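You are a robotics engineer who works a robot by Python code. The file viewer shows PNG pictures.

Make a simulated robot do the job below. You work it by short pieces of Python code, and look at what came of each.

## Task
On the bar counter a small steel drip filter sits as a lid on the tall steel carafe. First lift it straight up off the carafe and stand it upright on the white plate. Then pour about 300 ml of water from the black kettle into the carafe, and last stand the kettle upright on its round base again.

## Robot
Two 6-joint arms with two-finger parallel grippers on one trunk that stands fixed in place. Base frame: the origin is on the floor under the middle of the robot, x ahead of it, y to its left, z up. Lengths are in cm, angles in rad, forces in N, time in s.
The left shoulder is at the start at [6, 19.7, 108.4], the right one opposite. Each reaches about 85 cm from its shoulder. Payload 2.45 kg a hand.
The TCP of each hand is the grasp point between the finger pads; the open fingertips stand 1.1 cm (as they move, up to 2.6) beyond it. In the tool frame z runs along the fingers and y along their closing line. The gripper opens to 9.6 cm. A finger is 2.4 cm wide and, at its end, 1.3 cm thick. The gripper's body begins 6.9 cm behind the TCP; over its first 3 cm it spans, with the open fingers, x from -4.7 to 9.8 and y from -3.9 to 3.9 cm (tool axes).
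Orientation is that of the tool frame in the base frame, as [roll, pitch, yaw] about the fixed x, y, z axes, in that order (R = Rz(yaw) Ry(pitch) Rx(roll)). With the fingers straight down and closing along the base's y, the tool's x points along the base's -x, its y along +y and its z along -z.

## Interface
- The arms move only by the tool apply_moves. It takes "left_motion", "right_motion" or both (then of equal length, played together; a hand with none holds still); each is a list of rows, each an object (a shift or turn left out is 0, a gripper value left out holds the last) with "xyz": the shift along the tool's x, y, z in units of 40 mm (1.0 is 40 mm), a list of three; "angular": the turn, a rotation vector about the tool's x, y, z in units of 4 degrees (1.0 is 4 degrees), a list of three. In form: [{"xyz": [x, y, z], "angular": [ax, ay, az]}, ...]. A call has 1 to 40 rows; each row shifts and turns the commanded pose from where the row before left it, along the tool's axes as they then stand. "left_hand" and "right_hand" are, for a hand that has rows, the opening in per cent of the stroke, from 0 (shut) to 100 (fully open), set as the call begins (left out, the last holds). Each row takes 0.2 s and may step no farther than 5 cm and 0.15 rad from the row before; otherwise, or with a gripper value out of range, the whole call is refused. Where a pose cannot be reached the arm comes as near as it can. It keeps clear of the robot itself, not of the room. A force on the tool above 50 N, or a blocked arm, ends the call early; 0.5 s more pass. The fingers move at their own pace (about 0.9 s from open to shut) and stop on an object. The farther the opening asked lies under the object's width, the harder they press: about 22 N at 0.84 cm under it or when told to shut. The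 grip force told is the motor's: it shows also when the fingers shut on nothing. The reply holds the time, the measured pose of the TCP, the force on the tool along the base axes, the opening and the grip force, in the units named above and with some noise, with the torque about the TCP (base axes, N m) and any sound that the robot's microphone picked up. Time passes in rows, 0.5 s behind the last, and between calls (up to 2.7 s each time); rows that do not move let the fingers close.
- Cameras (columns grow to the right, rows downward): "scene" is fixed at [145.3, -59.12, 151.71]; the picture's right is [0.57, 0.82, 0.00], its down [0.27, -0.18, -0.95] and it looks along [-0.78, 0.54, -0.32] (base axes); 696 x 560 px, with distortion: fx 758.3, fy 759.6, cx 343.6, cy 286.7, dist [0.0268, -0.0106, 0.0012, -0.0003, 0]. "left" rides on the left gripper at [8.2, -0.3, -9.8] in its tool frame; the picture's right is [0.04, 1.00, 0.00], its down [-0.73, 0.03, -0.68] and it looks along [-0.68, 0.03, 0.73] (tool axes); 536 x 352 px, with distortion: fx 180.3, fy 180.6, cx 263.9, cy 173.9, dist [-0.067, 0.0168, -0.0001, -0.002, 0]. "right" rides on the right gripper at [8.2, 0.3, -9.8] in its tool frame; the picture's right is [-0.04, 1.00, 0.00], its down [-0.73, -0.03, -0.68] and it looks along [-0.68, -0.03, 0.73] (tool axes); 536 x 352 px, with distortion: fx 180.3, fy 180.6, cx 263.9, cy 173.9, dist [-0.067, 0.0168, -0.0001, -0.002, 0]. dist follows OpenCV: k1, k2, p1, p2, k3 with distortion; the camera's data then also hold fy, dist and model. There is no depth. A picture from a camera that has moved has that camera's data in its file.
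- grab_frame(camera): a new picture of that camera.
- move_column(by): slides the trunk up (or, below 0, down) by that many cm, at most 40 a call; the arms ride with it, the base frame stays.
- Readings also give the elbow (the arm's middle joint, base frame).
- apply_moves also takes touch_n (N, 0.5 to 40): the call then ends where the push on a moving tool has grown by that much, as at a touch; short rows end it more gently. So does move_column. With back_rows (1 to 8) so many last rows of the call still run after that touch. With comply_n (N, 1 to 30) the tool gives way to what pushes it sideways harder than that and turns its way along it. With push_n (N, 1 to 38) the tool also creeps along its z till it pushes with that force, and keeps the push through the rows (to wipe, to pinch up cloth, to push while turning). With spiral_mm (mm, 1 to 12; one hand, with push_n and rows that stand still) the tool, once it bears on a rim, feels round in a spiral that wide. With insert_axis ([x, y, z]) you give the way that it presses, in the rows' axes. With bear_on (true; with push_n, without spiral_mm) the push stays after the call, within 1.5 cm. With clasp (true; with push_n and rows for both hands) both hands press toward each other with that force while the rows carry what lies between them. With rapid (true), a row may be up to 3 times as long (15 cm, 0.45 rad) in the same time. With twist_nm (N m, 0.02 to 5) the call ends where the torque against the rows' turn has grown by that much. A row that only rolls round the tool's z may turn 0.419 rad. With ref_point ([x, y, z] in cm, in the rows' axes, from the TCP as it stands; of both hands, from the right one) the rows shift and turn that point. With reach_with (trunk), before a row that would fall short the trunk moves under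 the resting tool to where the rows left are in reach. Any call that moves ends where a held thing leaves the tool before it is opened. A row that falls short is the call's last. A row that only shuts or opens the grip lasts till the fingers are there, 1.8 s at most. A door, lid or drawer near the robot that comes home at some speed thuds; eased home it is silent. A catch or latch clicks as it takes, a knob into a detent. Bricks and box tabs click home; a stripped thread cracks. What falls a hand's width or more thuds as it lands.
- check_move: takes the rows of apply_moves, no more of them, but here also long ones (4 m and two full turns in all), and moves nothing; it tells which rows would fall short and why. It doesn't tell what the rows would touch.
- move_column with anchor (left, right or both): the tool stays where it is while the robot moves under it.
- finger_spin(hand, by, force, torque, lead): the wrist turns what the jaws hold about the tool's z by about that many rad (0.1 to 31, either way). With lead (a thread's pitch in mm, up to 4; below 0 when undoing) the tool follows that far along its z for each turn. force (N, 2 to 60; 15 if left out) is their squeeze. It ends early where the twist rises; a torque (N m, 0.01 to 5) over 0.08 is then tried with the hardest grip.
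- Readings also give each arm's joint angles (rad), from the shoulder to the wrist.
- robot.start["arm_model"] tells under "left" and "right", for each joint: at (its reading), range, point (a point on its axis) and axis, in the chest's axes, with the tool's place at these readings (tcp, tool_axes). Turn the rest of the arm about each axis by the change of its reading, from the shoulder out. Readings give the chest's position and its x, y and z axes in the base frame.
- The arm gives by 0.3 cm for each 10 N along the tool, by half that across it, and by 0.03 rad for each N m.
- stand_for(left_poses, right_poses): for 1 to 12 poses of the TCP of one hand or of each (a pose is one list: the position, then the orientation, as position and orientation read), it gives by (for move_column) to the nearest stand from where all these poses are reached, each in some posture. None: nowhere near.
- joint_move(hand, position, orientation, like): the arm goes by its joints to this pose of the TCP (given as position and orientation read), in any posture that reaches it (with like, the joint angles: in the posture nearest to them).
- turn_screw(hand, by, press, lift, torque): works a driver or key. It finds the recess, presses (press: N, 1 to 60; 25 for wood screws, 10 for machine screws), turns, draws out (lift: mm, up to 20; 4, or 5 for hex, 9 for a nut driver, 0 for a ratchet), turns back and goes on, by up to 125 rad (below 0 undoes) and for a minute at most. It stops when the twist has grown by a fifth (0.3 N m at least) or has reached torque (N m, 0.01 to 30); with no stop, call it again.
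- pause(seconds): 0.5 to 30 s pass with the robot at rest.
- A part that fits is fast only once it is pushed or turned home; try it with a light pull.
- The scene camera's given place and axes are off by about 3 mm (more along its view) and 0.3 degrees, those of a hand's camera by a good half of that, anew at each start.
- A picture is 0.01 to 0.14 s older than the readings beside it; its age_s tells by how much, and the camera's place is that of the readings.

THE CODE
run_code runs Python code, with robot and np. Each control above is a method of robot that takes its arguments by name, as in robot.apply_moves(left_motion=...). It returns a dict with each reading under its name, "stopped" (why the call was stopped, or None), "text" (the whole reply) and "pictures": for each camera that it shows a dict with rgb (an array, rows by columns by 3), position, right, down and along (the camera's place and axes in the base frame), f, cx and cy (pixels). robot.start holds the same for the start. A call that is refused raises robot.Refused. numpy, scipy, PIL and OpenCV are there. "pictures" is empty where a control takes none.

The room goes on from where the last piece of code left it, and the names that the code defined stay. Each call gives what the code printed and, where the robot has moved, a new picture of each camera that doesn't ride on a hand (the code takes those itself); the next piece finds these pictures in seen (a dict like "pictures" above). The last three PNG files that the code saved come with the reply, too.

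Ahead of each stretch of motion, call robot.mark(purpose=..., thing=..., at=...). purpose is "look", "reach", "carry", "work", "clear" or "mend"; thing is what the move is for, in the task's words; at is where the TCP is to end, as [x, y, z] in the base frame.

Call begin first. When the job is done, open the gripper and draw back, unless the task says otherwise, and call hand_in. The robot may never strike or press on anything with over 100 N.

Request:
begin()

```text
The code runs in /workdir/runs/start0.
time: 0.0
left_position: [30.68, 31.37, 130.02]
left_orientation: [-3.14, 0.002, -3.14]
left_ft_force: [-0.3, -0.4, 0.6]
left_moment: [0.01, 0.01, 0.01]
left_grip_width: 9.6
left_grip_force: 0.1
left_joint angles: [-0.164, -0.147, 0.0, 1.426, -0.365, 1.899, 0.052]
left_elbow: [4.41, 31.4, 140.1]
right_position: [36.6, -5.76, 133.03]
right_orientation: [3.14, -0.001, 3.14]
right_ft_force: [-0.1, -0.4, 0.2]
right_moment: [0.02, 0.01, 0.02]
right_grip_width: 9.6
right_grip_force: 0.2
right_joint angles: [-0.761, 0.358, 0.0, 1.014, -0.276, 2.002, 0.674]
right_elbow: [16.93, -20.24, 140.32]
trunk travel left (down, up): [-55.9, 3.1]
chest position: [0.13, -0.04, 108.21]
chest axes: [[1.0, 0.0004, -0.0003], [-0.0004, 1.0, 0.0], [0.0003, 0.0, 1.0]]
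at 0 s; pictures: scene
```

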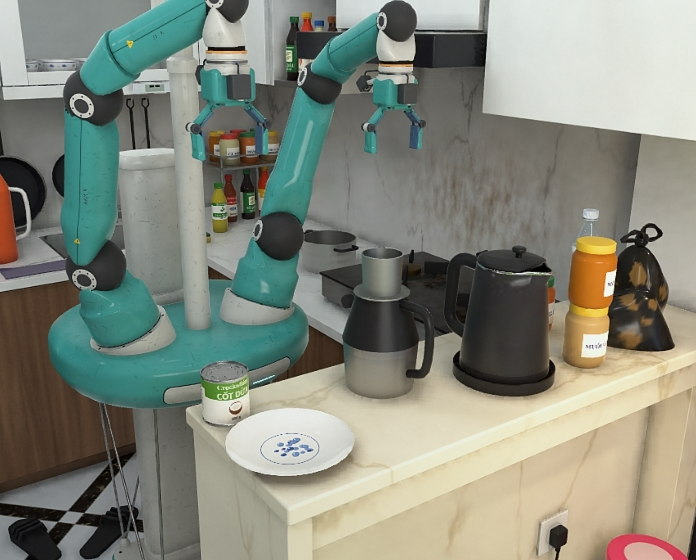

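```python
import numpy as np, cv2, json
from PIL import Image
print(robot.start.keys())
print(robot.start['arm_model'])
P={}
for c in ['scene','left','right']:
    r=robot.grab_frame(camera=c)
    p=r['pictures'][c]; P[c]=p
    print(c,{k:v for k,v in p.items() if k!='rgb'})
    im=Image.fromarray(p['rgb']); im=im.resize((im.width*2,im.height*2),Image.LANCZOS); im.save(f'{c}0.png')
print(r['text'])
```

```text
dict_keys(['stopped', 'text', 'time', 'left_position', 'left_orientation', 'left_ft_force', 'left_moment', 'left_grip_width', 'left_grip_force', 'left_joint angles', 'left_elbow', 'right_position', 'right_orientation', 'right_ft_force', 'right_moment', 'right_grip_width', 'right_grip_force', 'right_joint angles', 'right_elbow', 'trunk travel left (down, up)', 'chest position', 'chest axes', 'pictures', 'arm_model'])
{'left': {'at': [-0.16441, -0.14643, 0.0, 1.42524, -0.36408, 1.89927, 0.05271], 'range': [[-2.25147, 2.25147], [-1.46608, 2.05949], [0.0, 0.0], [0.03491, 2.56563], [-2.86234, 2.86234], [-2.00713, 2.00713], [-3.00197, 3.00197]], 'point': [[5.97, 14.29, -14.7], [5.96, 19.72, 0.15], [4.51, 23.35, 9.4], [4.6, 31.46, 31.67], [12.21, 32.34, 37.77], [30.53, 31.4, 44.06], [30.54, 31.39, 37.06]], 'axis': [[-0.0003, 0.3429, 0.9394], [0.1638, 0.9267, -0.3382], [0.0, 0.0, 0.0], [0.1638, 0.9267, -0.3382], [-0.9446, 0.0485, -0.3245], [0.0518, 0.9987, -0.0016], [-0.002, 0.0017, 1.0]], 'slides': [False, False, False, False, False, False, False], 'tcp': [30.57, 31.36, 21.9], 'tool_axes': [[-1.0, -0.0008, -0.002], [-0.0008, 1.0, -0.0017], [0.002, -0.0017, -1.0]]}, 'right': {'at': [-0.76149, 0.35727, 0.0, 1.01473, -0.27646, 2.00119, 0.6744], 'range': [[-2.25147, 2.25147], [-1.46608, 2.05949], [0.0, 0.0], [0.03491, 2.56563], [-2.86234, 2.86234], [-2.00713, 2.00713], [-3.00197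, 3.00197]], 'point': [[5.97, -14.3, -14.7], [5.96, -19.72, 0.15], [8.5, -20.67, 9.82], [16.84, -20.31, 32.01], [22.8, -16.77, 38.92], [36.56, -5.76, 47.02], [36.56, -5.76, 40.02]], 'axis': [[0.0003, 0.3429, -0.9394], [-0.69, 0.68, 0.248], [0.0, 0.0, 0.0], [-0.69, 0.68, 0.248], [0.7095, 0.5677, 0.4176], [-0.6248, 0.7808, 0.0], [0.0003, 0.0002, -1.0]], 'slides': [False, False, False, False, False, False, False], 'tcp': [36.57, -5.76, 24.86], 'tool_axes': [[-1.0, -0.0004, -0.0003], [-0.0004, 1.0, 0.0002], [0.0003, 0.0002, -1.0]]}}
scene {'position': array([145.3 , -59.12, 151.71]), 'right': array([0.5662, 0.8243, 0.    ]), 'down': array([ 0.2655, -0.1824, -0.9467]), 'along': array([-0.7803,  0.5361, -0.3221]), 'f': 758.3, 'cx': 343.6, 'cy': 286.7, 'fy': 759.6, 'dist': array([ 0.0268, -0.0106,  0.0012, -0.0003,  0.    ]), 'model': 'radial', 'age_s': 0.122}
left {'position': array([ 22.44,  30.96, 139.69]), 'right': array([-4.110e-02,  9.991e-01, -7.000e-04]), 'down': array([0.7315, 0.0305, 0.6812]), 'along': array([ 0.6806,  0.0275, -0.7321]), 'f': 180.3, 'cx': 263.9, 'cy': 173.9, 'fy': 180.6, 'dist': array([-0.067 ,  0.0168, -0.0001, -0.002 ,  0.    ]), 'model': 'radial', 'age_s': 0.107}
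right {'position': array([ 28.62,  -5.37, 142.79]), 'right': array([ 3.950e-02,  9.992e-01, -2.000e-04]), 'down': array([ 0.7334, -0.0289,  0.6793]), 'along': array([ 0.6788, -0.0269, -0.7339]), 'f': 180.3, 'cx': 263.9, 'cy': 173.9, 'fy': 180.6, 'dist': array([-0.067 ,  0.0168, -0.0001, -0.002 ,  0.    ]), 'model': 'radial', 'age_s': 0.108}
taken
at 0 s; pictures: scene0.png, left0.png, right0.png
```

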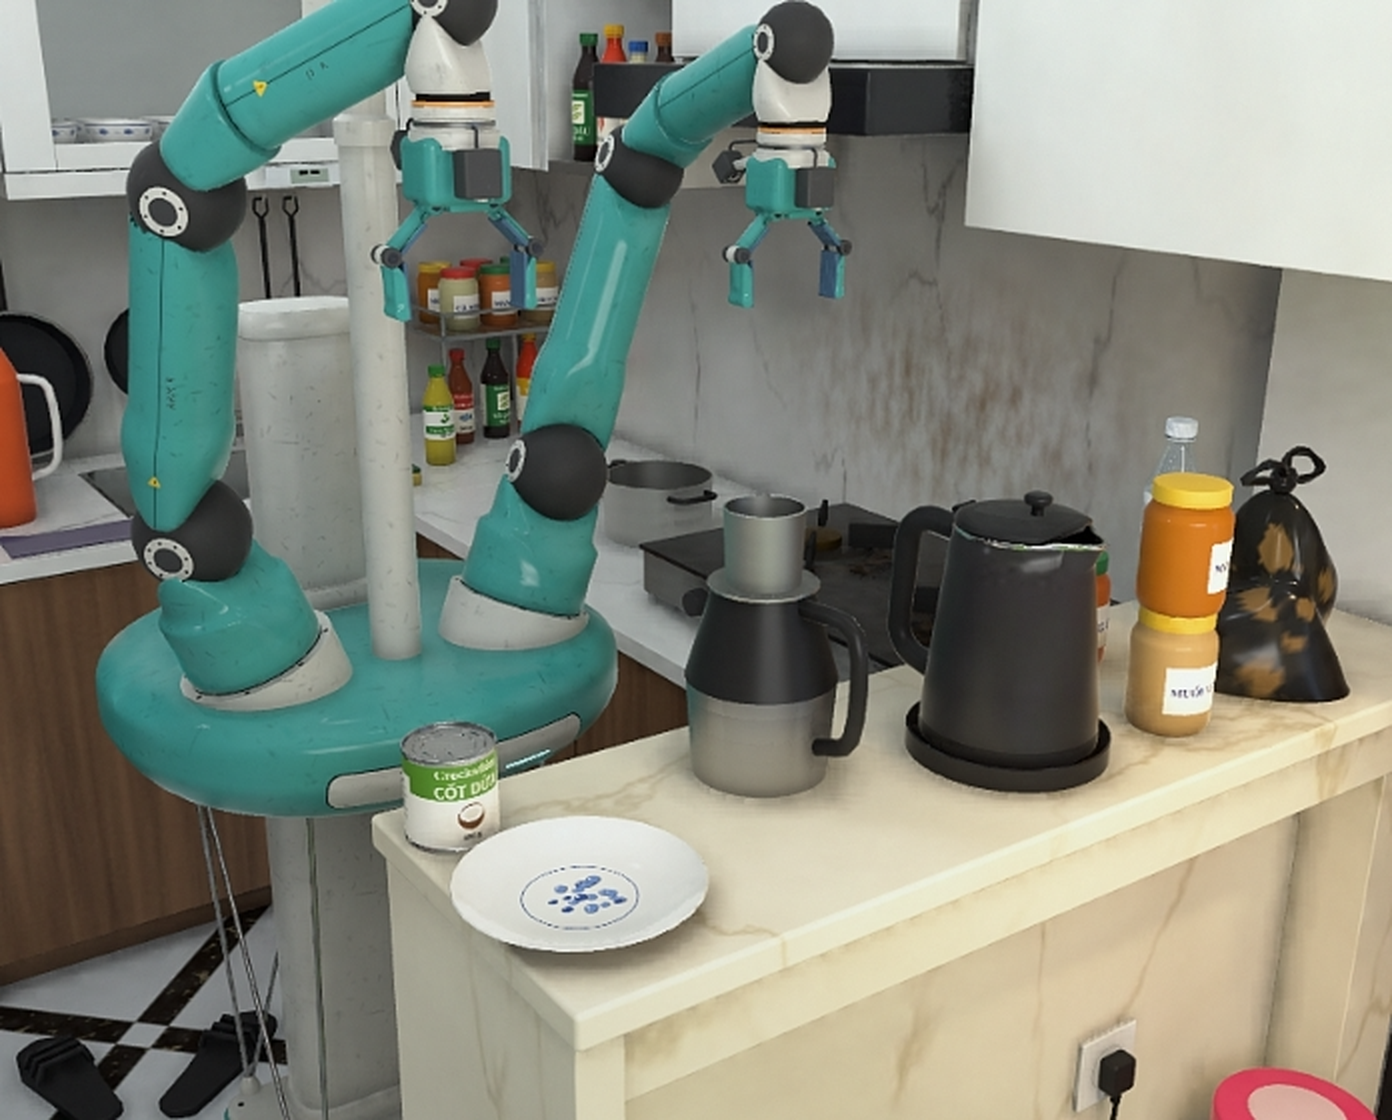

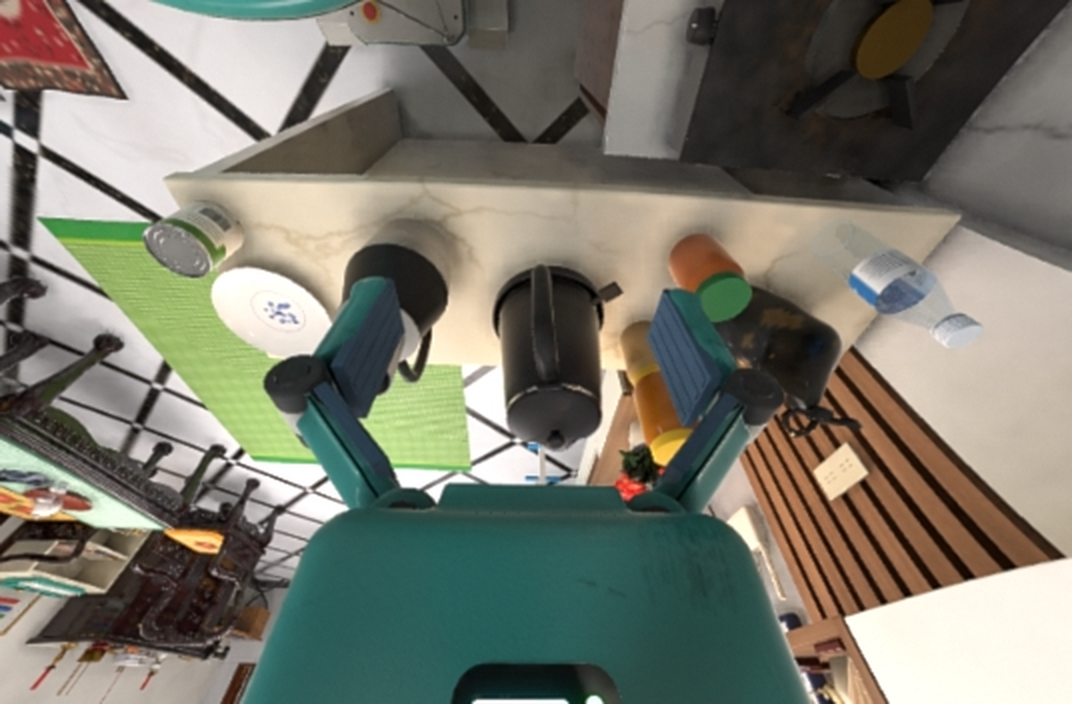

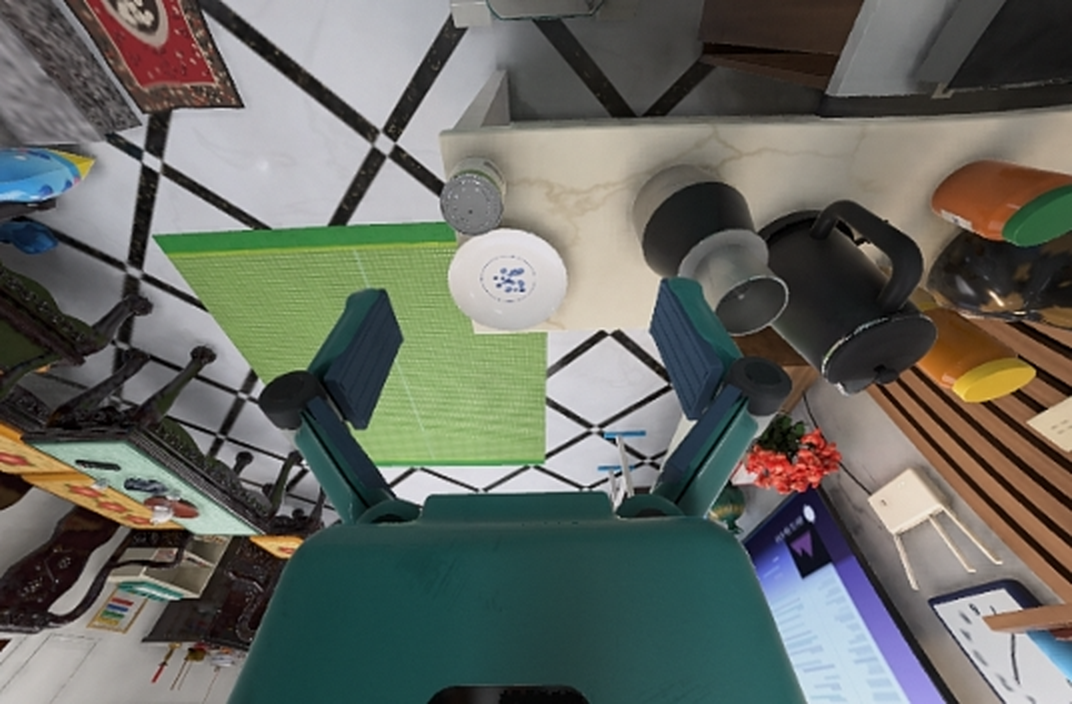

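```python
from PIL import ImageDraw
from scipy.spatial.transform import Rotation as Rot
from scipy.optimize import least_squares
def K(p): return np.array([[p['f'],0,p['cx']],[0,p.get('fy',p['f']),p['cy']],[0,0,1]])
def RC(p): return np.array([p['right'],p['down'],p['along']],float)
def proj(p,X):
    X=np.atleast_2d(np.array(X,float)); Xc=(X-p['position'])@RC(p).T
    uv,_=cv2.projectPoints(Xc,np.zeros(3),np.zeros(3),K(p),np.array(p['dist'],float))
    return uv.reshape(-1,2)
def ray(p,u,v):
    x=cv2.undistortPointsIter(np.array([[[u,v]]],float),K(p),np.array(p['dist'],float),None,None,(3,100,1e-9)).ravel()
    d=RC(p).T@np.array([x[0],x[1],1]); return d/np.linalg.norm(d)
def onz(p,u,v,z):
    d=ray(p,u,v); return p['position']+d*(z-p['position'][2])/d[2]
def tri(obs):
    A=np.zeros((3,3));b=np.zeros(3)
    for p,u,v in obs:
        d=ray(p,u,v);M=np.eye(3)-np.outer(d,d);A+=M;b+=M@p['position']
    X=np.linalg.solve(A,b)
    return X,[np.round(proj(p,X)[0]-[u,v],1) for p,u,v in obs]
def crop(p,box,s,name,pts=None,lines=None,grid=10,gamma=1.0):
    a=p['rgb']
    if gamma!=1: a=(255*(a/255.)**gamma).astype(np.uint8)
    im=Image.fromarray(a).crop(box); im=im.resize((im.width*s,im.height*s),Image.BICUBIC)
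    d=ImageDraw.Draw(im)
    T=lambda u,v:((u-box[0]+.5)*s,(v-box[1]+.5)*s)
    if grid:
        for u in range((box[0]//grid+1)*grid,box[2],grid):
            x=T(u,0)[0]; d.line([x,0,x,8],fill='red'); d.text((x+1,9),str(u),fill='red'); d.line([x,im.height-8,x,im.height],fill='red')
        for v in range((box[1]//grid+1)*grid,box[3],grid):
            y=T(0,v)[1]; d.line([0,y,8,y],fill='red'); d.text((9,y-5),str(v),fill='red'); d.line([im.width-8,y,im.width,y],fill='red')
        for u in range((box[0]//grid+1)*grid,box[2],grid):
            for v in range((box[1]//grid+1)*grid,box[3],grid):
                x,y=T(u,v); d.rectangle([x-.5,y-.5,x+.5,y+.5],fill='red')
    if lines:
        for L in lines:
            uv=proj(p,L); d.line([T(*q) for q in uv],fill='lime',width=1)
    if pts is not None:
        for q in proj(p,pts):
            x,y=T(*q); d.ellipse([x-2,y-2,x+2,y+2],outline='cyan')
    im.save(name)
crop(P['scene'],(330,235,450,410),7,'a.png',gamma=.7)
crop(P['scene'],(435,235,570,410),7,'b.png',gamma=.6)
crop(P['right'],(305,70,480,205),7,'c.png',gamma=.6)
```

```text
at 0 s; pictures: a.png, b.png, c.png
```

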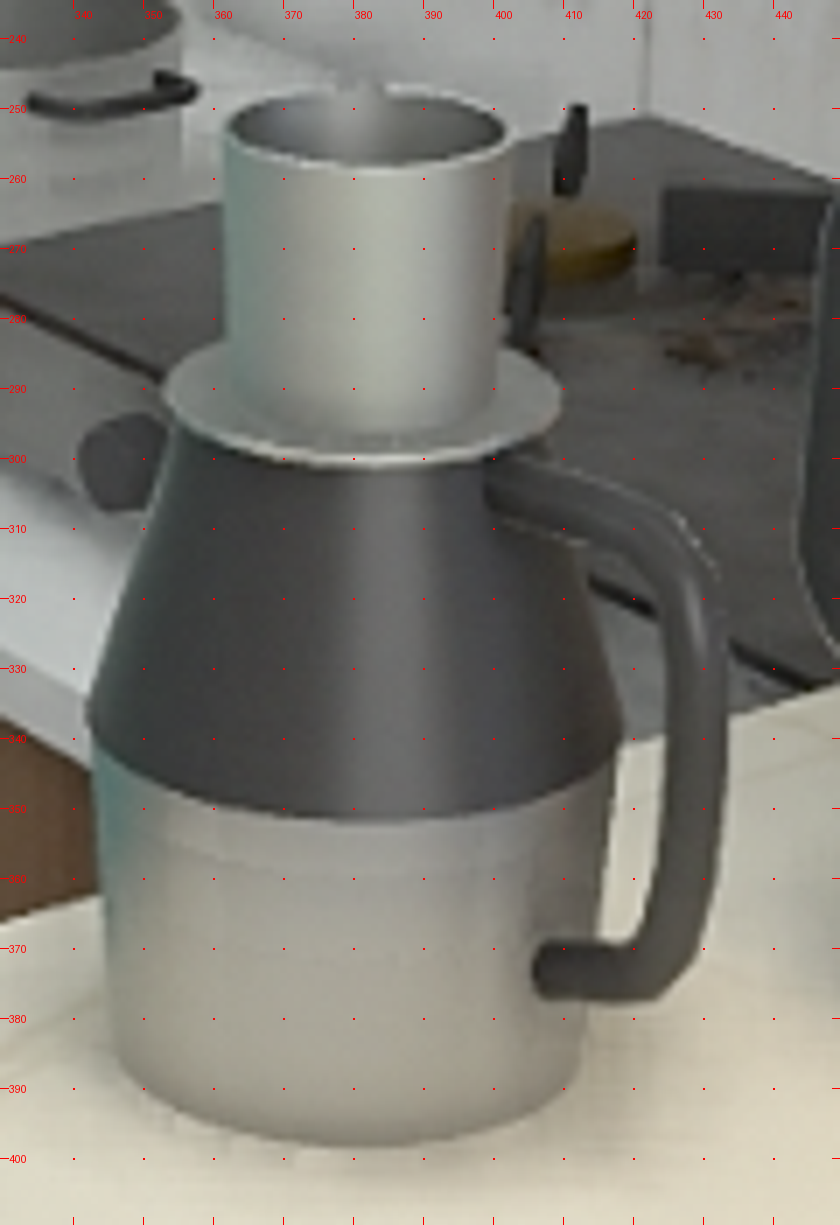

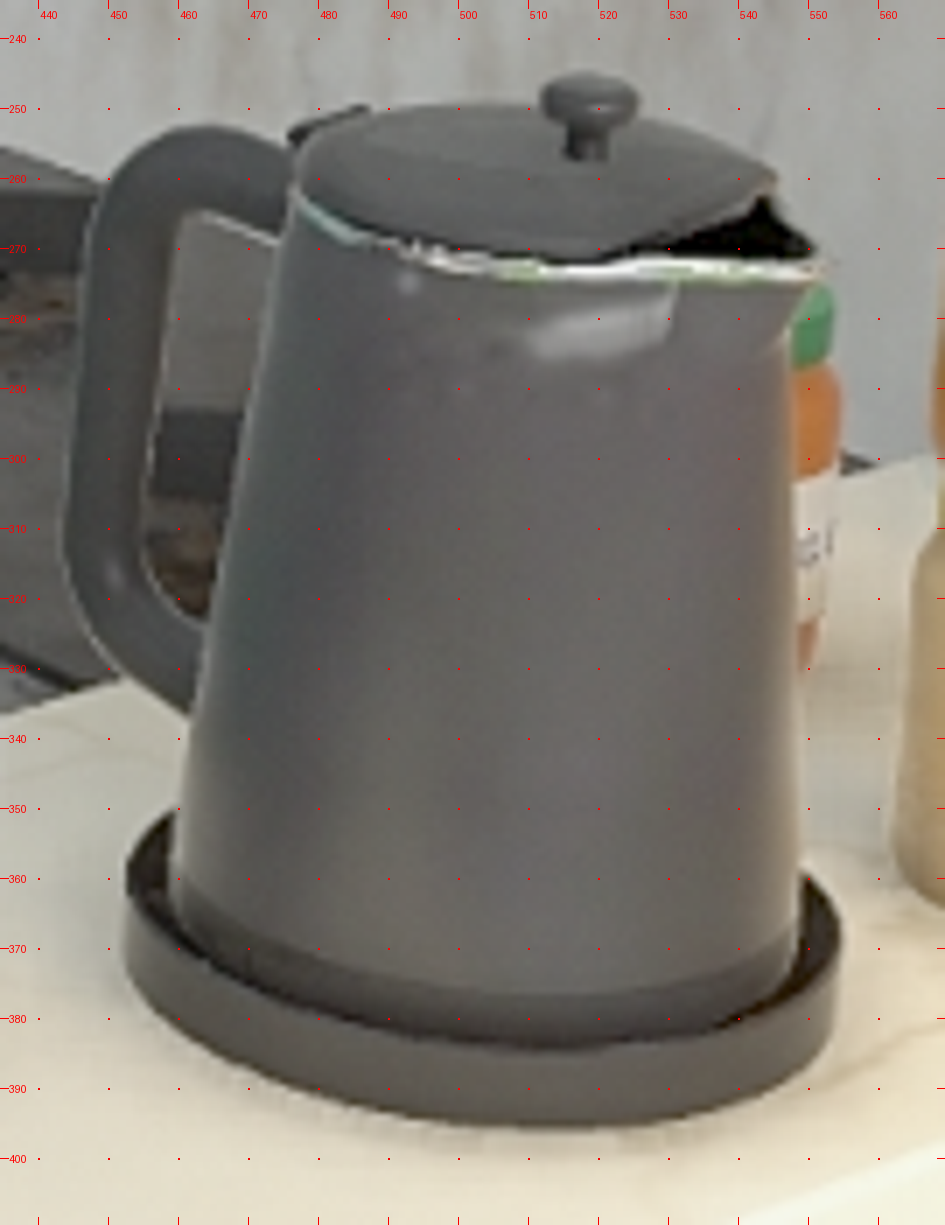

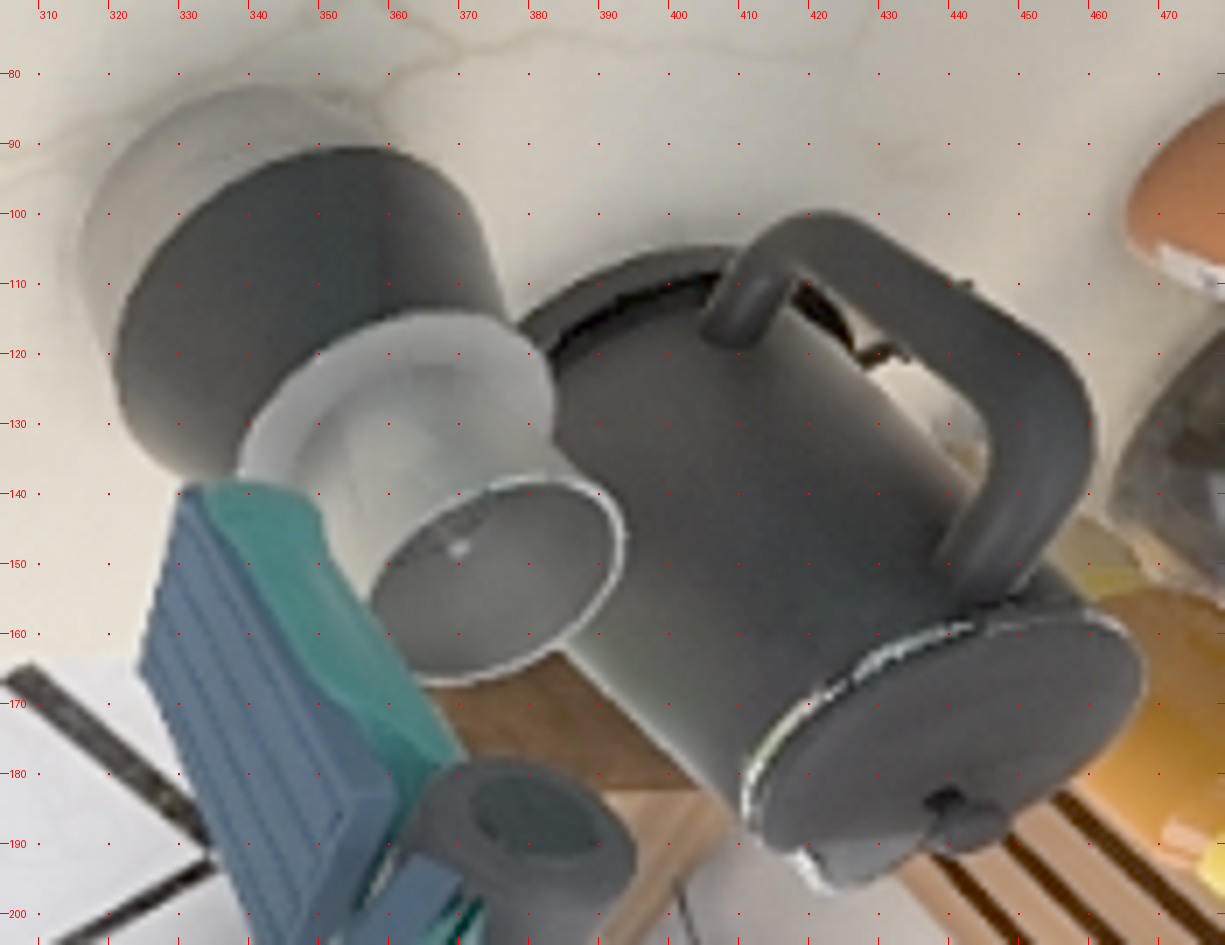

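```python
crop(P['left'],(160,105,325,240),7,'a.png',gamma=.6)
crop(P['scene'],(175,350,375,535),6,'b.png',gamma=1.3)
crop(P['right'],(210,50,320,175),8,'c.png',gamma=1.2)
```

```text
at 0 s; pictures: a.png, b.png, c.png
```

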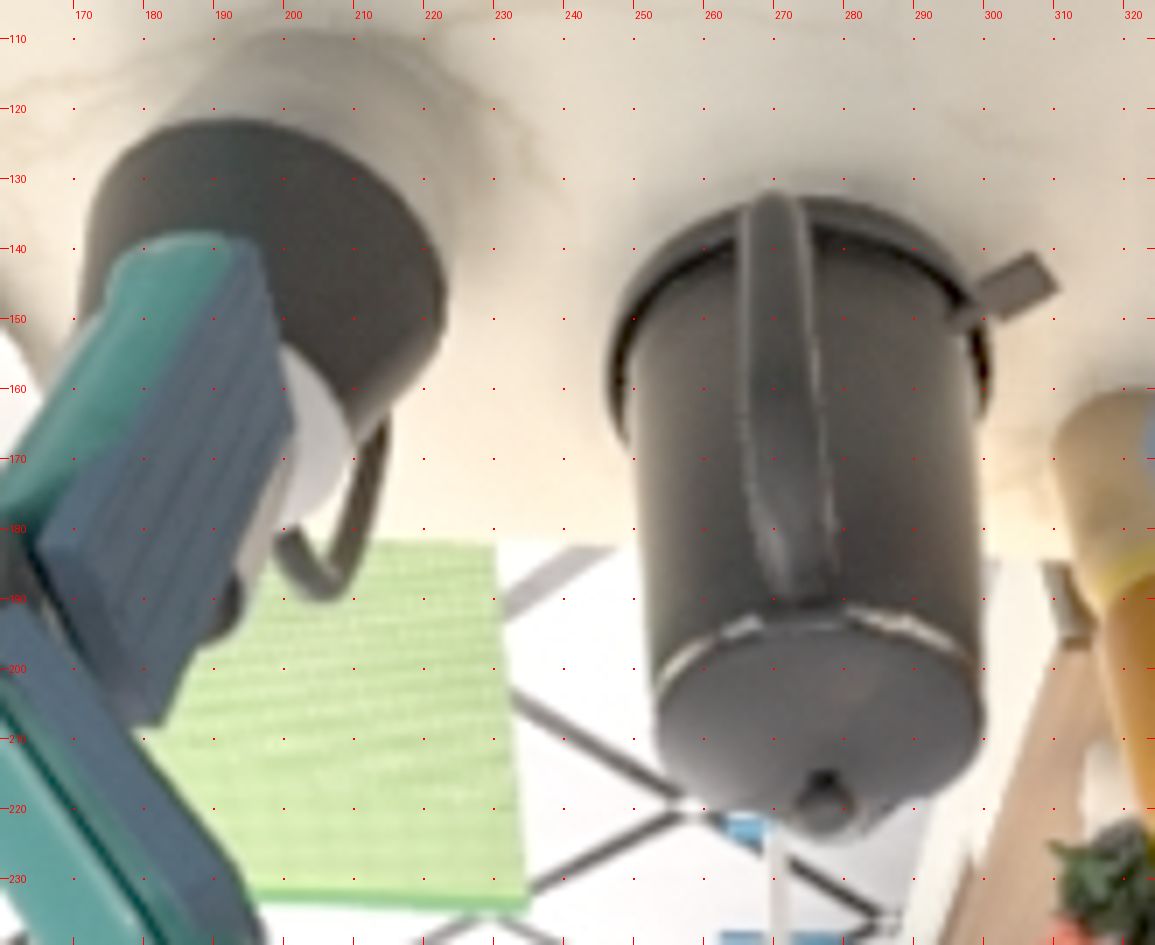

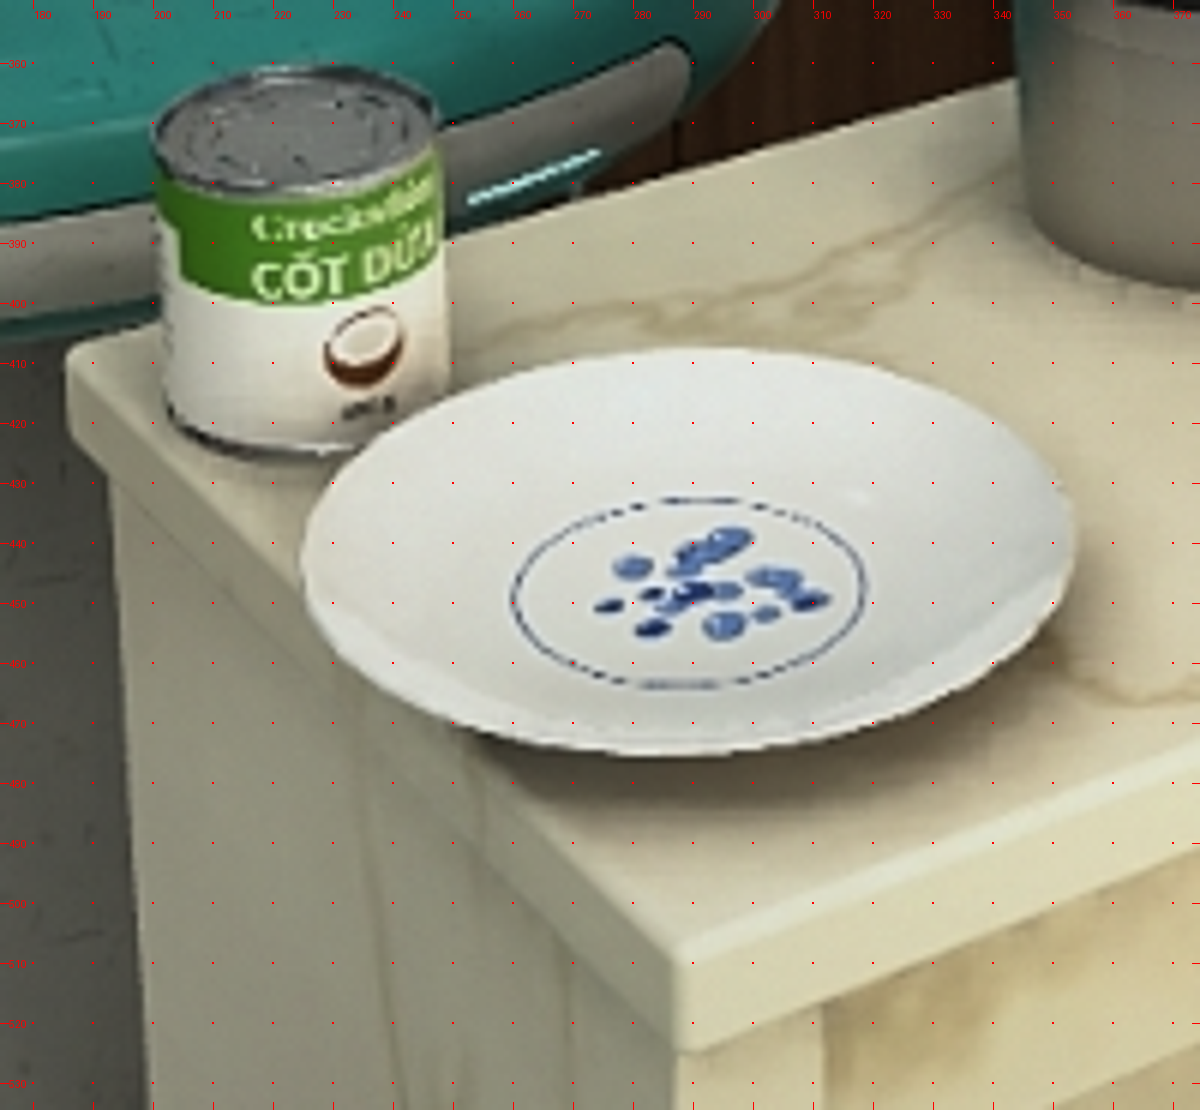

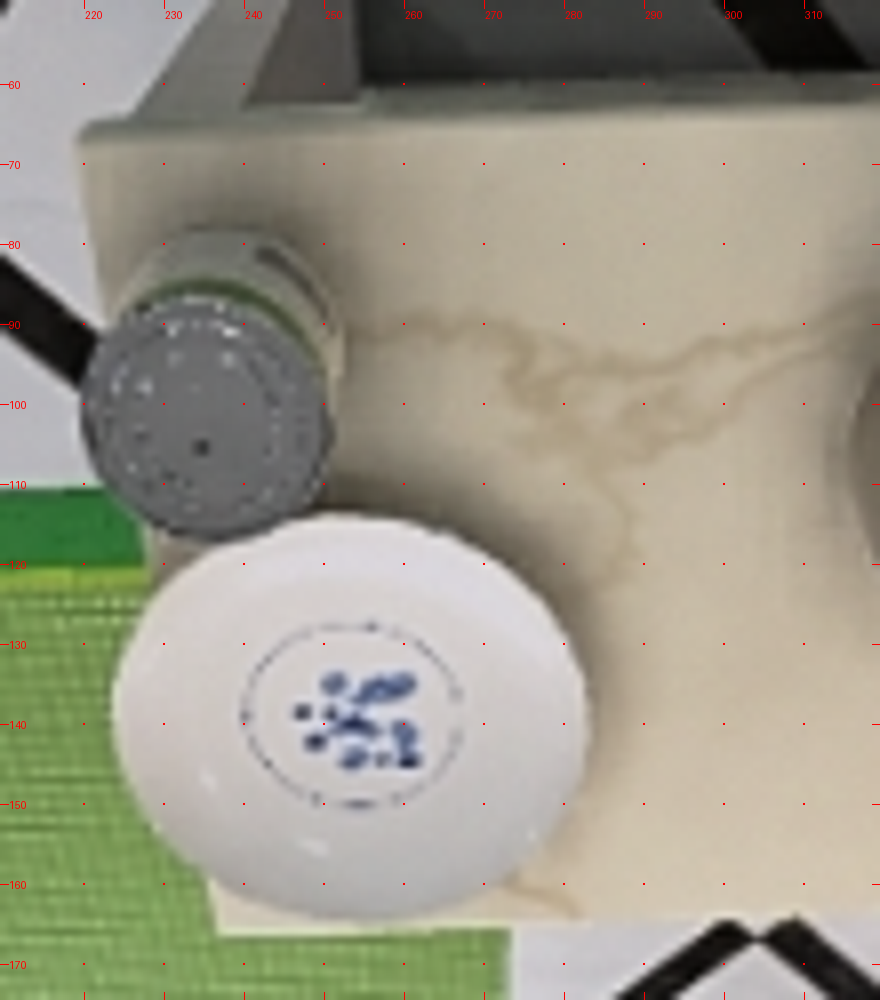

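```python
S,L,R=P['scene'],P['left'],P['right']
np.set_printoptions(precision=2,suppress=True,linewidth=150)
print('plate dark',tri([(S,290,448.2),(R,253.7,139.9)]))
print('plate d2',tri([(S,309.5,449.7),(R,260.5,144.7)]))
print('plate d3',tri([(S,283.2,454.2),(R,249,142.2)]))
print('plate d4',tri([(S,276,450.6),(R,247.3,138.5)]))
print('corner far',tri([(S,287.5,509),(R,236.7,166.4)]))
print('corner near',tri([(S,186.5,408),(R,219.5,67),(L,82.5,89.5)]))
print('knob',tri([(S,518.5,248.7),(R,443,187.8),(L,277.5,220.7)]))
print('filter knob',tri([(S,381.5,247),(R,370.2,147.7)]))
def circ(c,r,z,n=90):
    t=np.linspace(0,2*np.pi,n); return np.c_[c[0]+r*np.cos(t),c[1]+r*np.sin(t),np.full(n,z)]
def fitcirc(obs,x0,fix={}):
    def f(x):
        x=x.copy()
        for k,v in fix.items(): x[k]=v
        res=[]
        for p,pts in obs:
            uv=proj(p,circ(x[:2],x[3],x[2],1500))
            for q in pts:
                d=np.linalg.norm(uv-q,axis=1);i=d.argmin(); t=uv[(i+1)%1499]-uv[(i-1)%1499]; t/=np.linalg.norm(t)
                e=q-uv[i]; res.append(t[0]*e[1]-t[1]*e[0])
        return np.array(res)
    s=least_squares(f,np.array(x0,float),diff_step=1e-4)
    for k,v in fix.items(): s.x[k]=v
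    return s.x,np.round(s.fun,1)
def cp(box,s,pts): return np.array([(x/s-.5+box[0],y/s-.5+box[1]) for x,y in pts])
bA=(330,235);bB=(435,235);bC=(305,70);bL=(160,105)
print('filter rim',fitcirc([(S,cp(bA,7,[(224,131),(510,131),(370,166),(280,157),(460,155),(280,100),(440,98)])),(R,cp(bC,7,[(372,602),(440,684),(540,661),(623,545),(550,479),(470,498),(400,553),(600,603)]))],[50,15,125,3]))
print('flange',fitcirc([(S,cp(bA,7,[(162,395),(563,400),(365,462),(240,445),(490,446),(210,350),(520,353)])),(R,cp(bC,7,[(238,470),(290,378),(370,324),(450,312),(520,335),(556,400)])),(L,cp(bL,7,[(290,345),(335,385),(354,435),(335,495)]))],[50,15,118,4.5]))
print('shoulder',fitcirc([(S,cp(bA,7,[(87,715),(624,725),(360,822),(200,800),(500,806),(600,765),(120,760)])),(R,cp(bC,7,[(115,360),(150,270),(240,182),(350,147),(440,175)])),(L,cp(bL,7,[(230,119),(130,160),(330,148),(420,220),(446,295)]))],[50,15,110,6]))
print('carafe bottom',fitcirc([(S,cp(bA,7,[(350,1147),(200,1123),(500,1125),(125,1072),(575,1072)])),(R,cp(bC,7,[(80,250),(110,170),(170,112),(250,87)])),(L,cp(bL,7,[(300,32),(400,62)]))],[50,15,100,5.5]))
print('plate rim',fitcirc([(S,cp((175,350),6,[(300,560),(700,347),(1076,530),(660,755),(400,692),(950,683),(450,397),(960,405)])),(R,cp((210,50),8,[(112,705),(340,513),(591,720),(360,918),(180,570),(530,595),(530,845),(180,850)]))],[60,-8,100,8]))
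print('plate ring',fitcirc([(S,cp((175,350),6,[(513,597),(700,500),(865,588),(680,686)])),(R,cp((210,50),8,[(243,715),(350,625),(461,715),(358,804)]))],[60,-8,100,4]))
print('base rim',fitcirc([(S,cp(bB,7,[(126,880),(841,925),(150,830),(820,885),(560,1054),(300,1014),(750,1028)])),(R,cp(bC,7,[(560,345),(620,300),(700,270)])),(L,cp(bL,7,[(606,380),(992,370),(830,216),(690,252),(930,258)]))],[55,32,102,8]))
print('kettle rim',fitcirc([(S,cp(bB,7,[(293,190),(340,232),(440,260),(520,272)])),(R,cp(bC,7,[(745,800),(780,732),(870,662),(960,628),(1080,612),(1130,635)])),(L,cp(bL,7,[(665,680),(740,625),(860,612),(940,642),(982,700)]))],[55,32,122,6]))
```

```text
plate dark (array([59.65, -9.87, 93.08]), [array([ 0.1, -0. ]), array([0., 0.])])
plate d2 (array([61.6 , -7.75, 93.05]), [array([-0.2,  0.1]), array([0.1, 0.1])])
plate d3 (array([ 60.47, -11.48,  93.04]), [array([ 0.2, -0. ]), array([-0., -0.])])
plate d4 (array([ 59.05, -11.88,  93.07]), [array([ 0.2, -0. ]), array([-0., -0.])])
corner far (array([ 71.24, -17.11,  92.21]), [array([ 0.2, -0.1]), array([-0., -0.])])
corner near (array([ 38.46, -16.66,  92.12]), [array([2.5, 2.1]), array([ 0.9, -0.3]), array([-3.6, -0.5])])
knob (array([ 59.67,  35.68, 115.98]), [array([-0.5,  1.5]), array([1.3, 0.5]), array([-0.2,  0.3])])
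filter knob (array([ 48.17,  14.29, 116.49]), [array([-4.8,  4.7]), array([5.3, 3.8])])
filter rim (array([ 48.85,  14.66, 116.34,  -3.31]), array([-0.5,  1.5, -0.6, -0.7, -0.6, -0.3,  0.3,  0.3, -0.2, -0.1, -0.9,  0.6,  0.6,  0.2, -1. ]))
flange (array([ 48.89,  14.86, 109.6 ,   4.9 ]), array([-0.2, -0.4, -0.6, -0.8, -1.1,  0.5,  0.9,  0.9,  0.9,  0.5, -0.7, -2. , -2.2,  1.6,  2.2,  1.6, -0. ]))
shoulder (array([ 48.94,  14.84, 101.35,   6.59]), array([ 0.6, -0.4, -0.1,  0. , -0.5, -0.4, -0.2,  1. ,  0.4,  0.4,  0.2, -1.1,  0.4, -2.2,  0.4,  1.2,  0.7]))
carafe bottom (array([48.82, 14.7 , 92.57,  5.98]), array([-0. ,  0.1, -0. , -0.4, -0.2,  0.4,  0.3,  0.2, -0.4, -0.6,  0.9]))
plate rim (array([59.45, -9.87, 94.58,  9.39]), array([ 0. ,  0.9,  0.9,  1.1, -0.2, -0.2,  0.9, -0.5, -0.2, -0.3, -0.1, -0.7, -0.4, -0.8, -1.4, -0.7]))
plate ring (array([59.49, -9.89, 93.07,  4.31]), array([-0. ,  0.2,  0.1,  0.1,  0.2, -0.4,  0.1, -0.5]))
base rim (array([58.35, 35.53, 94.61,  8.97]), array([ 0.4,  0.1,  0.2,  0.1,  0. , -0.1,  0.4, -0.8,  0. ,  0.3, -0.6, -0.6,  0.7, -0.4, -0.3]))
kettle rim (array([ 58.36,  35.37, 113.26,   5.88]), array([-1. , -1.3, -1.1, -0.8,  1.1,  1.2,  0.9,  0. , -0.1, -0.2, -0.4,  0.5,  0.8,  0.3, -0.2]))
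at 0 s; pictures: none, as the robot has not moved
```

```python
kc=np.array([58.36,35.48,0])
def onplane(p,uv,phi,c=kc):
    n=np.array([-np.sin(phi),np.cos(phi),0]); e=np.array([np.cos(phi),np.sin(phi),0]); out=[]
    for u,v in uv:
        d=ray(p,u,v); X=p['position']+d*((c-p['position'])@n)/(d@n); out.append([(X-c)@e,X[2]])
    return np.array(out)
hs=cp(bB,7,[(290,200),(210,168),(150,190),(128,250),(118,400),(103,540),(115,600),(150,645),(195,670)])
hr=cp(bC,7,[(985,585),(1035,480),(1040,420),(1000,370),(900,295),(820,245),(775,260),(730,330)])
hl=cp(bL,7,[(800,590),(790,500),(782,370),(773,230)])
for ph in [4,6,8,10,12]:
    ph_=np.radians(ph); print(ph); print(onplane(S,hs,ph_).T); print(onplane(R,hr,ph_).T)
    print('spout',onplane(S,cp(bB,7,[(822,268)]),ph_))
    e=np.array([np.cos(ph_),np.sin(ph_),0])
    print('L',proj(L,[kc-e*11+[0,0,z] for z in (101,105,109)]).T)
print(hl.T)
print(tri([(S,*cp(bB,7,[(822,268)])[0]),(R,*cp(bC,7,[(822,890)])[0])]))
```

```text
4
[[ -7.73 -10.53 -12.6  -13.29 -13.39 -13.69 -13.15 -11.78 -10.11]
 [111.56 111.76 110.67 108.83 104.56 100.43  98.84  97.95  97.75]]
[[ -5.36  -8.93 -10.47 -11.07 -11.41 -11.43 -10.13  -6.9 ]
 [111.21 110.59 109.61 107.52 102.69  98.42  96.65  95.93]]
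spout [[  8.63 113.82]]
L [[274.78 275.54 276.4 ]
 [142.19 151.54 162.3 ]]
6
[[ -7.5  -10.21 -12.22 -12.88 -12.97 -13.27 -12.74 -11.42  -9.81]
 [111.66 111.9  110.84 109.02 104.77 100.66  99.07  98.16  97.93]]
[[ -5.5   -9.13 -10.69 -11.3  -11.64 -11.66 -10.34  -7.07]
 [111.36 110.85 109.93 107.88 103.11  98.88  97.08  96.23]]
spout [[  8.42 113.71]]
L [[273.26 273.91 274.65]
 [142.25 151.6  162.36]]
8
[[ -7.3   -9.93 -11.87 -12.51 -12.6  -12.89 -12.37 -11.1   -9.54]
 [111.76 112.04 111.01 109.2  104.97 100.89  99.29  98.36  98.1 ]]
[[ -5.65  -9.35 -10.93 -11.55 -11.89 -11.91 -10.58  -7.26]
 [111.53 111.13 110.27 108.25 103.55  99.37  97.53  96.55]]
spout [[  8.24 113.6 ]]
L [[271.75 272.29 272.91]
 [142.35 151.7  162.47]]
10
[[ -7.12  -9.67 -11.55 -12.17 -12.26 -12.54 -12.04 -10.81  -9.29]
 [111.86 112.16 111.16 109.37 105.16 101.1   99.5   98.55  98.27]]
[[ -5.82  -9.6  -11.2  -11.82 -12.17 -12.19 -10.84  -7.46]
 [111.7  111.42 110.62 108.65 104.01  99.88  98.    96.88]]
spout [[  8.07 113.5 ]]
L [[270.23 270.67 271.17]
 [142.49 151.85 162.62]]
12
[[ -6.95  -9.44 -11.27 -11.87 -11.96 -12.22 -11.74 -10.54  -9.07]
 [111.94 112.28 111.31 109.53 105.34 101.3   99.7   98.73  98.42]]
[[ -6.    -9.87 -11.49 -12.13 -12.48 -12.5  -11.13  -7.69]
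 [111.89 111.73 110.99 109.06 104.49 100.41  98.5   97.23]]
spout [[  7.92 113.4 ]]
L [[268.73 269.06 269.44]
 [142.68 152.05 162.82]]
[[273.79 272.36 271.21 269.93]
 [188.79 175.93 157.36 137.36]]
(array([ 66.49,  36.36, 113.23]), [array([-1.4,  2.4]), array([1.5, 1.3])])
at 0 s; pictures: none, as the robot has not moved
```

```python
from scipy.spatial.transform import Slerp
from scipy.interpolate import CubicSpline, PchipInterpolator
AM=robot.start['arm_model']
def fk(h,q,chest,full=False):
    m=AM[h]; Rm=np.eye(3); t=np.zeros(3); pts=[]
    for i in range(7):
        a=np.array(m['axis'][i]); p=np.array(m['point'][i]); pts.append(Rm@p+t+chest)
        if np.linalg.norm(a)<.5: continue
        Ri=Rot.from_rotvec(a/np.linalg.norm(a)*(q[i]-m['at'][i])).as_matrix()
        t=t+Rm@(p-Ri@p); Rm=Rm@Ri
    P_=Rm@np.array(m['tcp'])+t+chest; Rr=Rm@np.array(m['tool_axes']).T
    return (P_,Rr,np.array(pts)) if full else (P_,Rr)
idx=[0,1,3,4,5,6]
def ik(h,p,Rt,q0,chest):
    rg=np.array(AM[h]['range'])[idx]
    def f(x):
        q=np.zeros(7);q[idx]=x; a,b=fk(h,q,chest)
        return np.r_[a-p,20*Rot.from_matrix(b@Rt.T).as_rotvec()]
    s=least_squares(f,np.clip(np.array(q0)[idx],rg[:,0]+1e-4,rg[:,1]-1e-4),bounds=(rg[:,0],rg[:,1]))
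    q=np.zeros(7);q[idx]=s.x; return q,np.linalg.norm(s.fun)
def toolR(az,pitch):
    # az: heading (deg), pitch: degrees below horizontal; camera on the under/robot side
    a,b=np.radians(az),np.radians(pitch)
    z=np.array([np.cos(a)*np.cos(b),np.sin(a)*np.cos(b),-np.sin(b)]); y=np.array([-np.sin(a),np.cos(a),0]); return np.c_[np.cross(y,z),y,z]
def pose(r,h): return np.array(r[h+'_position'],float),Rot.from_euler('xyz',r[h+'_orientation']).as_matrix()
def rows_from(p0,R0,poses):
    rows=[]
    for p,Rn in poses:
        rows.append({'xyz':[float(v) for v in R0.T@(p-p0)/4],'angular':[float(v) for v in np.degrees(Rot.from_matrix(R0.T@Rn).as_rotvec())/4]}); p0,R0=p,Rn
    return rows
def ease(t): return (1-np.cos(np.pi*np.clip(t,0,1)))/2
def bez(pts,s):
    pts=[np.array(p,float) for p in pts]
    while len(pts)>1: pts=[a*(1-s)+b*s for a,b in zip(pts,pts[1:])]
    return pts[0]
def path(pts,R0,R1,n,r0=0,r1=1):
    sl=Slerp([0,1],Rot.from_matrix([R0,R1]))
    return [(bez(pts,ease(i/n)),sl(float(ease((i/n-r0)/(r1-r0)))).as_matrix()) for i in range(1,n+1)]
def sim(h,poses,q,chest,every=1):
    for i,(p,Rn) in enumerate(poses):
        q,e=ik(h,p,Rn,q,chest)
        if i%every==0 or i==len(poses)-1 or e>.1: print(i,p,q[idx],round(e,2))
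    return q
st=robot.start; ch0=np.array(st['chest position'])
for h in ['left','right']: print(fk(h,st[h+'_joint angles'],ch0)[0],st[h+'_position'])
pr,Rr=pose(st,'right'); pl,Rl=pose(st,'left')
Rf=toolR(35,77)
q=sim('right',path([pr,[46,12,130],[48.85,14.75,113.4]],Rr,Rf,10),st['right_joint angles'],ch0,3)
q=sim('right',path([[48.85,14.75,113.4],[48.85,14.75,119.4]],Rf,Rf,2),q,ch0)
q=sim('right',path([[48.85,14.75,119.4],[59.5,-9.9,119],[59.5,-9.9,97]],Rf,Rf,8),q,ch0,2)
e=np.array([np.cos(np.radians(9.5)),np.sin(np.radians(9.5)),0])
for dz in [0,-10]:
  for pit in [6,20]:
    print('dz',dz,'pitch',pit)
    Rk=toolR(9.5,pit); g=kc-8.7*e+[0,0,111.2]
    q=sim('left',path([pl,[40,32,125],g-5*Rk[:,2]+[0,0,4],g],Rl,Rk,16),st['left_joint angles'],ch0+[0,0,dz],3)
# pad corners in the tool frame
Lt=dict(L); Lt['position']=np.array([8.2,-.3,-9.8]); 
for k in ['right','down','along']: Lt[k]=Rl.T@L[k]
for uv in cp(bL,7,[(255,248),(293,422),(160,725),(85,545)]):
    d=ray(Lt,*uv); print(Lt['position']+d*(-4.8+.3)/d[1])
print('can',tri([(S,223.7,371),(R,235.3,101.5)]))
print('green jar',tri([(L,362,148),(R,521,110)]))
```

```text
[ 30.68  31.35 130.1 ] [30.68, 31.37, 130.02]
[ 36.71  -5.8  133.06] [36.6, -5.76, 133.03]
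0 [ 37.06  -4.9  132.87] [-0.77  0.38  1.   -0.27  1.99  0.67] 0.0
3 [ 42.31   4.72 129.32] [-0.82  0.65  0.77 -0.28  1.89  0.53] 0.0
6 [ 47.4   12.98 119.67] [-0.81  0.8   0.9  -0.29  1.52  0.33] 0.0
9 [ 48.85  14.75 113.4 ] [-0.79  0.81  1.1  -0.3   1.26  0.24] 0.0
0 [ 48.85  14.75 116.4 ] [-0.8   0.82  0.98 -0.29  1.37  0.22] 0.0
1 [ 48.85  14.75 119.4 ] [-0.81  0.85  0.82 -0.28  1.5   0.2 ] 0.0
0 [ 49.65  12.91 119.34] [-0.78  0.82  0.87 -0.29  1.47  0.17] 0.0
2 [ 54.41   1.88 117.1 ] [-0.56  0.68  1.08 -0.29  1.35 -0.02] 0.0
4 [ 58.49  -7.55 108.52] [-0.32  0.65  1.3  -0.3   1.1  -0.2 ] 0.0
6 [59.48 -9.86 98.64] [-0.21  0.74  1.45 -0.34  0.84 -0.22] 0.0
7 [59.5 -9.9 97. ] [-0.2   0.76  1.47 -0.35  0.8  -0.21] 0.0
dz 0 pitch 6
0 [ 30.95  31.39 129.87] [-0.16 -0.15  1.44 -0.37  1.88  0.05] 0.0
3 [ 34.5   31.68 127.57] [-0.13 -0.21  1.59 -0.39  1.58  0.07] 0.0
6 [ 40.06  32.35 122.48] [-0.02 -0.31  1.96 -0.46  0.93  0.14] 0.0
9 [ 45.11  33.2  116.48] [ 0.17 -0.28  2.36 -1.76  0.14  1.41] 0.0
10 [ 46.47  33.45 114.82] [ 0.21 -0.21  2.45 -2.86  0.32  2.51] 0.38
11 [ 47.61  33.66 113.46] [ 0.18 -0.12  2.5  -2.86  0.56  2.55] 1.69
12 [ 48.54  33.83 112.44] [ 0.15 -0.03  2.53 -2.86  0.76  2.59] 2.7
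13 [ 49.22  33.95 111.74] [ 0.14  0.04  2.54 -2.86  0.91  2.63] 3.39
14 [ 49.64  34.02 111.33] [ 0.13  0.09  2.55 -2.86  1.    2.65] 3.78
15 [ 49.78  34.04 111.2 ] [ 0.13  0.11  2.55 -2.86  1.04  2.66] 3.91
dz 0 pitch 20
0 [ 30.95  31.39 129.87] [-0.16 -0.15  1.44 -0.37  1.88  0.05] 0.0
3 [ 34.52  31.68 127.63] [-0.13 -0.18  1.56 -0.38  1.62  0.07] 0.0
6 [ 40.14  32.37 122.82] [-0.03 -0.25  1.86 -0.43  1.06  0.13] 0.0
9 [ 45.23  33.22 117.01] [ 0.11 -0.25  2.21 -0.75  0.35  0.44] 0.0
12 [ 48.59  33.84 112.69] [ 0.22 -0.1   2.41 -2.86  0.38  2.53] 0.4
13 [ 49.25  33.95 111.86] [ 0.2  -0.05  2.44 -2.86  0.5   2.56] 1.08
14 [ 49.65  34.02 111.37] [ 0.19 -0.02  2.45 -2.86  0.57  2.57] 1.49
15 [ 49.78  34.04 111.2 ] [ 0.19 -0.01  2.45 -2.86  0.6   2.58] 1.62
dz -10 pitch 6
0 [ 30.95  31.39 129.87] [-0.28 -0.11  1.13 -0.41  2.01  0.06] 4.19
1 [ 31.73  31.44 129.43] [-0.28 -0.09  1.1  -0.42  2.01  0.05] 3.22
2 [ 32.94  31.54 128.67] [-0.28 -0.06  1.06 -0.44  2.01  0.05] 1.64
3 [ 34.5   31.68 127.57] [-0.27 -0.04  1.05 -0.45  1.97  0.04] 0.0
6 [ 40.06  32.35 122.48] [-0.18 -0.25  1.57 -0.47  1.29  0.14] 0.0
9 [ 45.11  33.2  116.48] [ 0.01 -0.36  2.08 -0.72  0.44  0.4 ] 0.0
12 [ 48.54  33.83 112.44] [ 0.14 -0.25  2.36 -2.86  0.38  2.54] 0.45
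13 [ 49.22  33.95 111.74] [ 0.12 -0.2   2.39 -2.86  0.52  2.56] 1.22
14 [ 49.64  34.02 111.33] [ 0.11 -0.17  2.41 -2.86  0.61  2.57] 1.67
15 [ 49.78  34.04 111.2 ] [ 0.11 -0.16  2.41 -2.86  0.64  2.58] 1.82
dz -10 pitch 20
0 [ 30.95  31.39 129.87] [-0.28 -0.11  1.13 -0.41  2.01  0.06] 4.22
1 [ 31.73  31.44 129.43] [-0.28 -0.09  1.11 -0.42  2.01  0.05] 3.36
2 [ 32.95  31.54 128.69] [-0.27 -0.06  1.07 -0.43  2.01  0.05] 1.97
3 [ 34.52  31.68 127.63] [-0.26 -0.01  1.01 -0.44  2.01  0.04] 0.12
6 [ 40.14  32.37 122.82] [-0.18 -0.17  1.45 -0.45  1.42  0.12] 0.0
9 [ 45.23  33.22 117.01] [-0.04 -0.28  1.91 -0.57  0.71  0.26] 0.0
12 [ 48.59  33.84 112.69] [ 0.09 -0.25  2.19 -1.52  0.2   1.22] 0.0
15 [ 49.78  34.04 111.2 ] [ 0.14 -0.2   2.28 -2.61  0.26  2.3 ] 0.0
[ 1.22 -4.8   1.05]
[-0.95 -4.8   0.92]
[-0.68 -4.8  -3.41]
[ 1.45 -4.8  -3.35]
can (array([ 44.36, -12.75, 100.41]), [array([ 0.3, -0. ]), array([-0.1, -0. ])])
green jar (array([ 47.64,  57.47, 101.7 ]), [array([0. , 0.3]), array([-0.1, -0.3])])
at 0 s; pictures: none, as the robot has not moved
```

```python
CMD={'left':(pl.copy(),Rl.copy()),'right':(pr.copy(),Rr.copy())}
LOG=[]
def brief(r,hs=('left','right')):
    print('t',r['time'],'stopped',r['stopped'],'chest',r['chest position'])
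    for h in hs: print(' ',h,r[h+'_position'],r[h+'_orientation'],'F',r[h+'_ft_force'],'M',r[h+'_moment'],'w',r[h+'_grip_width'],r[h+'_grip_force'],'q',r[h+'_joint angles'])
    for l in r['text'].split('\n'):
        if not l.startswith(('left_','right_','time','chest','trunk travel')): print('  >',l)
def go(left=None,right=None,quiet=False,**kw):
    global last
    a={}
    for h,ps in (('left',left),('right',right)):
        if ps is not None: a[h+'_motion']=rows_from(*CMD[h],ps)
    r=robot.apply_moves(**a,**kw); last=r; LOG.append(r)
    for h,ps in (('left',left),('right',right)):
        if ps is not None: CMD[h]=pose(r,h) if r['stopped'] else (np.array(ps[-1][0]),ps[-1][1])
    if not quiet: brief(r,[h for h,ps in (('left',left),('right',right)) if ps is not None])
    return r
def chk(**k): print(robot.check_move(**{h+'_motion':rows_from(*CMD[h],ps) for h,ps in k.items()})['text'])
def cam(c): return robot.grab_frame(camera=c)['pictures'][c]
fg=np.array([48.85,14.75,113.4])
pre=fg-7*Rf[:,2]
ps=path([pr,[44.5,11.5,130],pre],Rr,Rf,11)
chk(right=ps+[(fg,Rf),(fg+[0,0,6],Rf),(np.array([59.5,-9.9,97]),Rf)])
robot.mark(purpose='reach',thing='steel drip filter',at=[float(v) for v in fg])
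go(right=ps)
R1=cam('right'); L1=cam('left')
crop(R1,(130,60,470,290),4,'a.png',lines=[circ(fg,3.3,116.34),circ(fg,4.9,109.6),circ(fg,6.59,101.35),circ(kc,5.88,113.26)],gamma=.7,grid=20)
```

```text
right hand would fall short: row 5, 6, 7, 8, 9, 10, 11, 12, 13, 14 (row 5: the arm would meet the robot's body; short by 0.5 cm and 0.017 rad; another posture of the arm reaches the last pose; with reach_with the robot looks for a place from which the rows are in reach)
t 2.1 stopped None chest [0.13, -0.04, 108.21]
  right [41.99, 5.34, 129.85] [3.124, 0.088, -2.91] F [0.1, 0.2, -0.3] M [0.01, 0.0, -0.01] w 9.6 0.0 q [-0.834, 0.665, 0.0, 0.728, -0.288, 1.915, 0.511]
  > right hand out of reach, approached as far as the arm can: row 5 (row 5: the arm would meet the robot's body; short by 1.2 cm and 0.035 rad)
  > right joints allow a turn about the tool's z of: [2.443, -3.491]
at 2 s; pictures: scene, a.png
```

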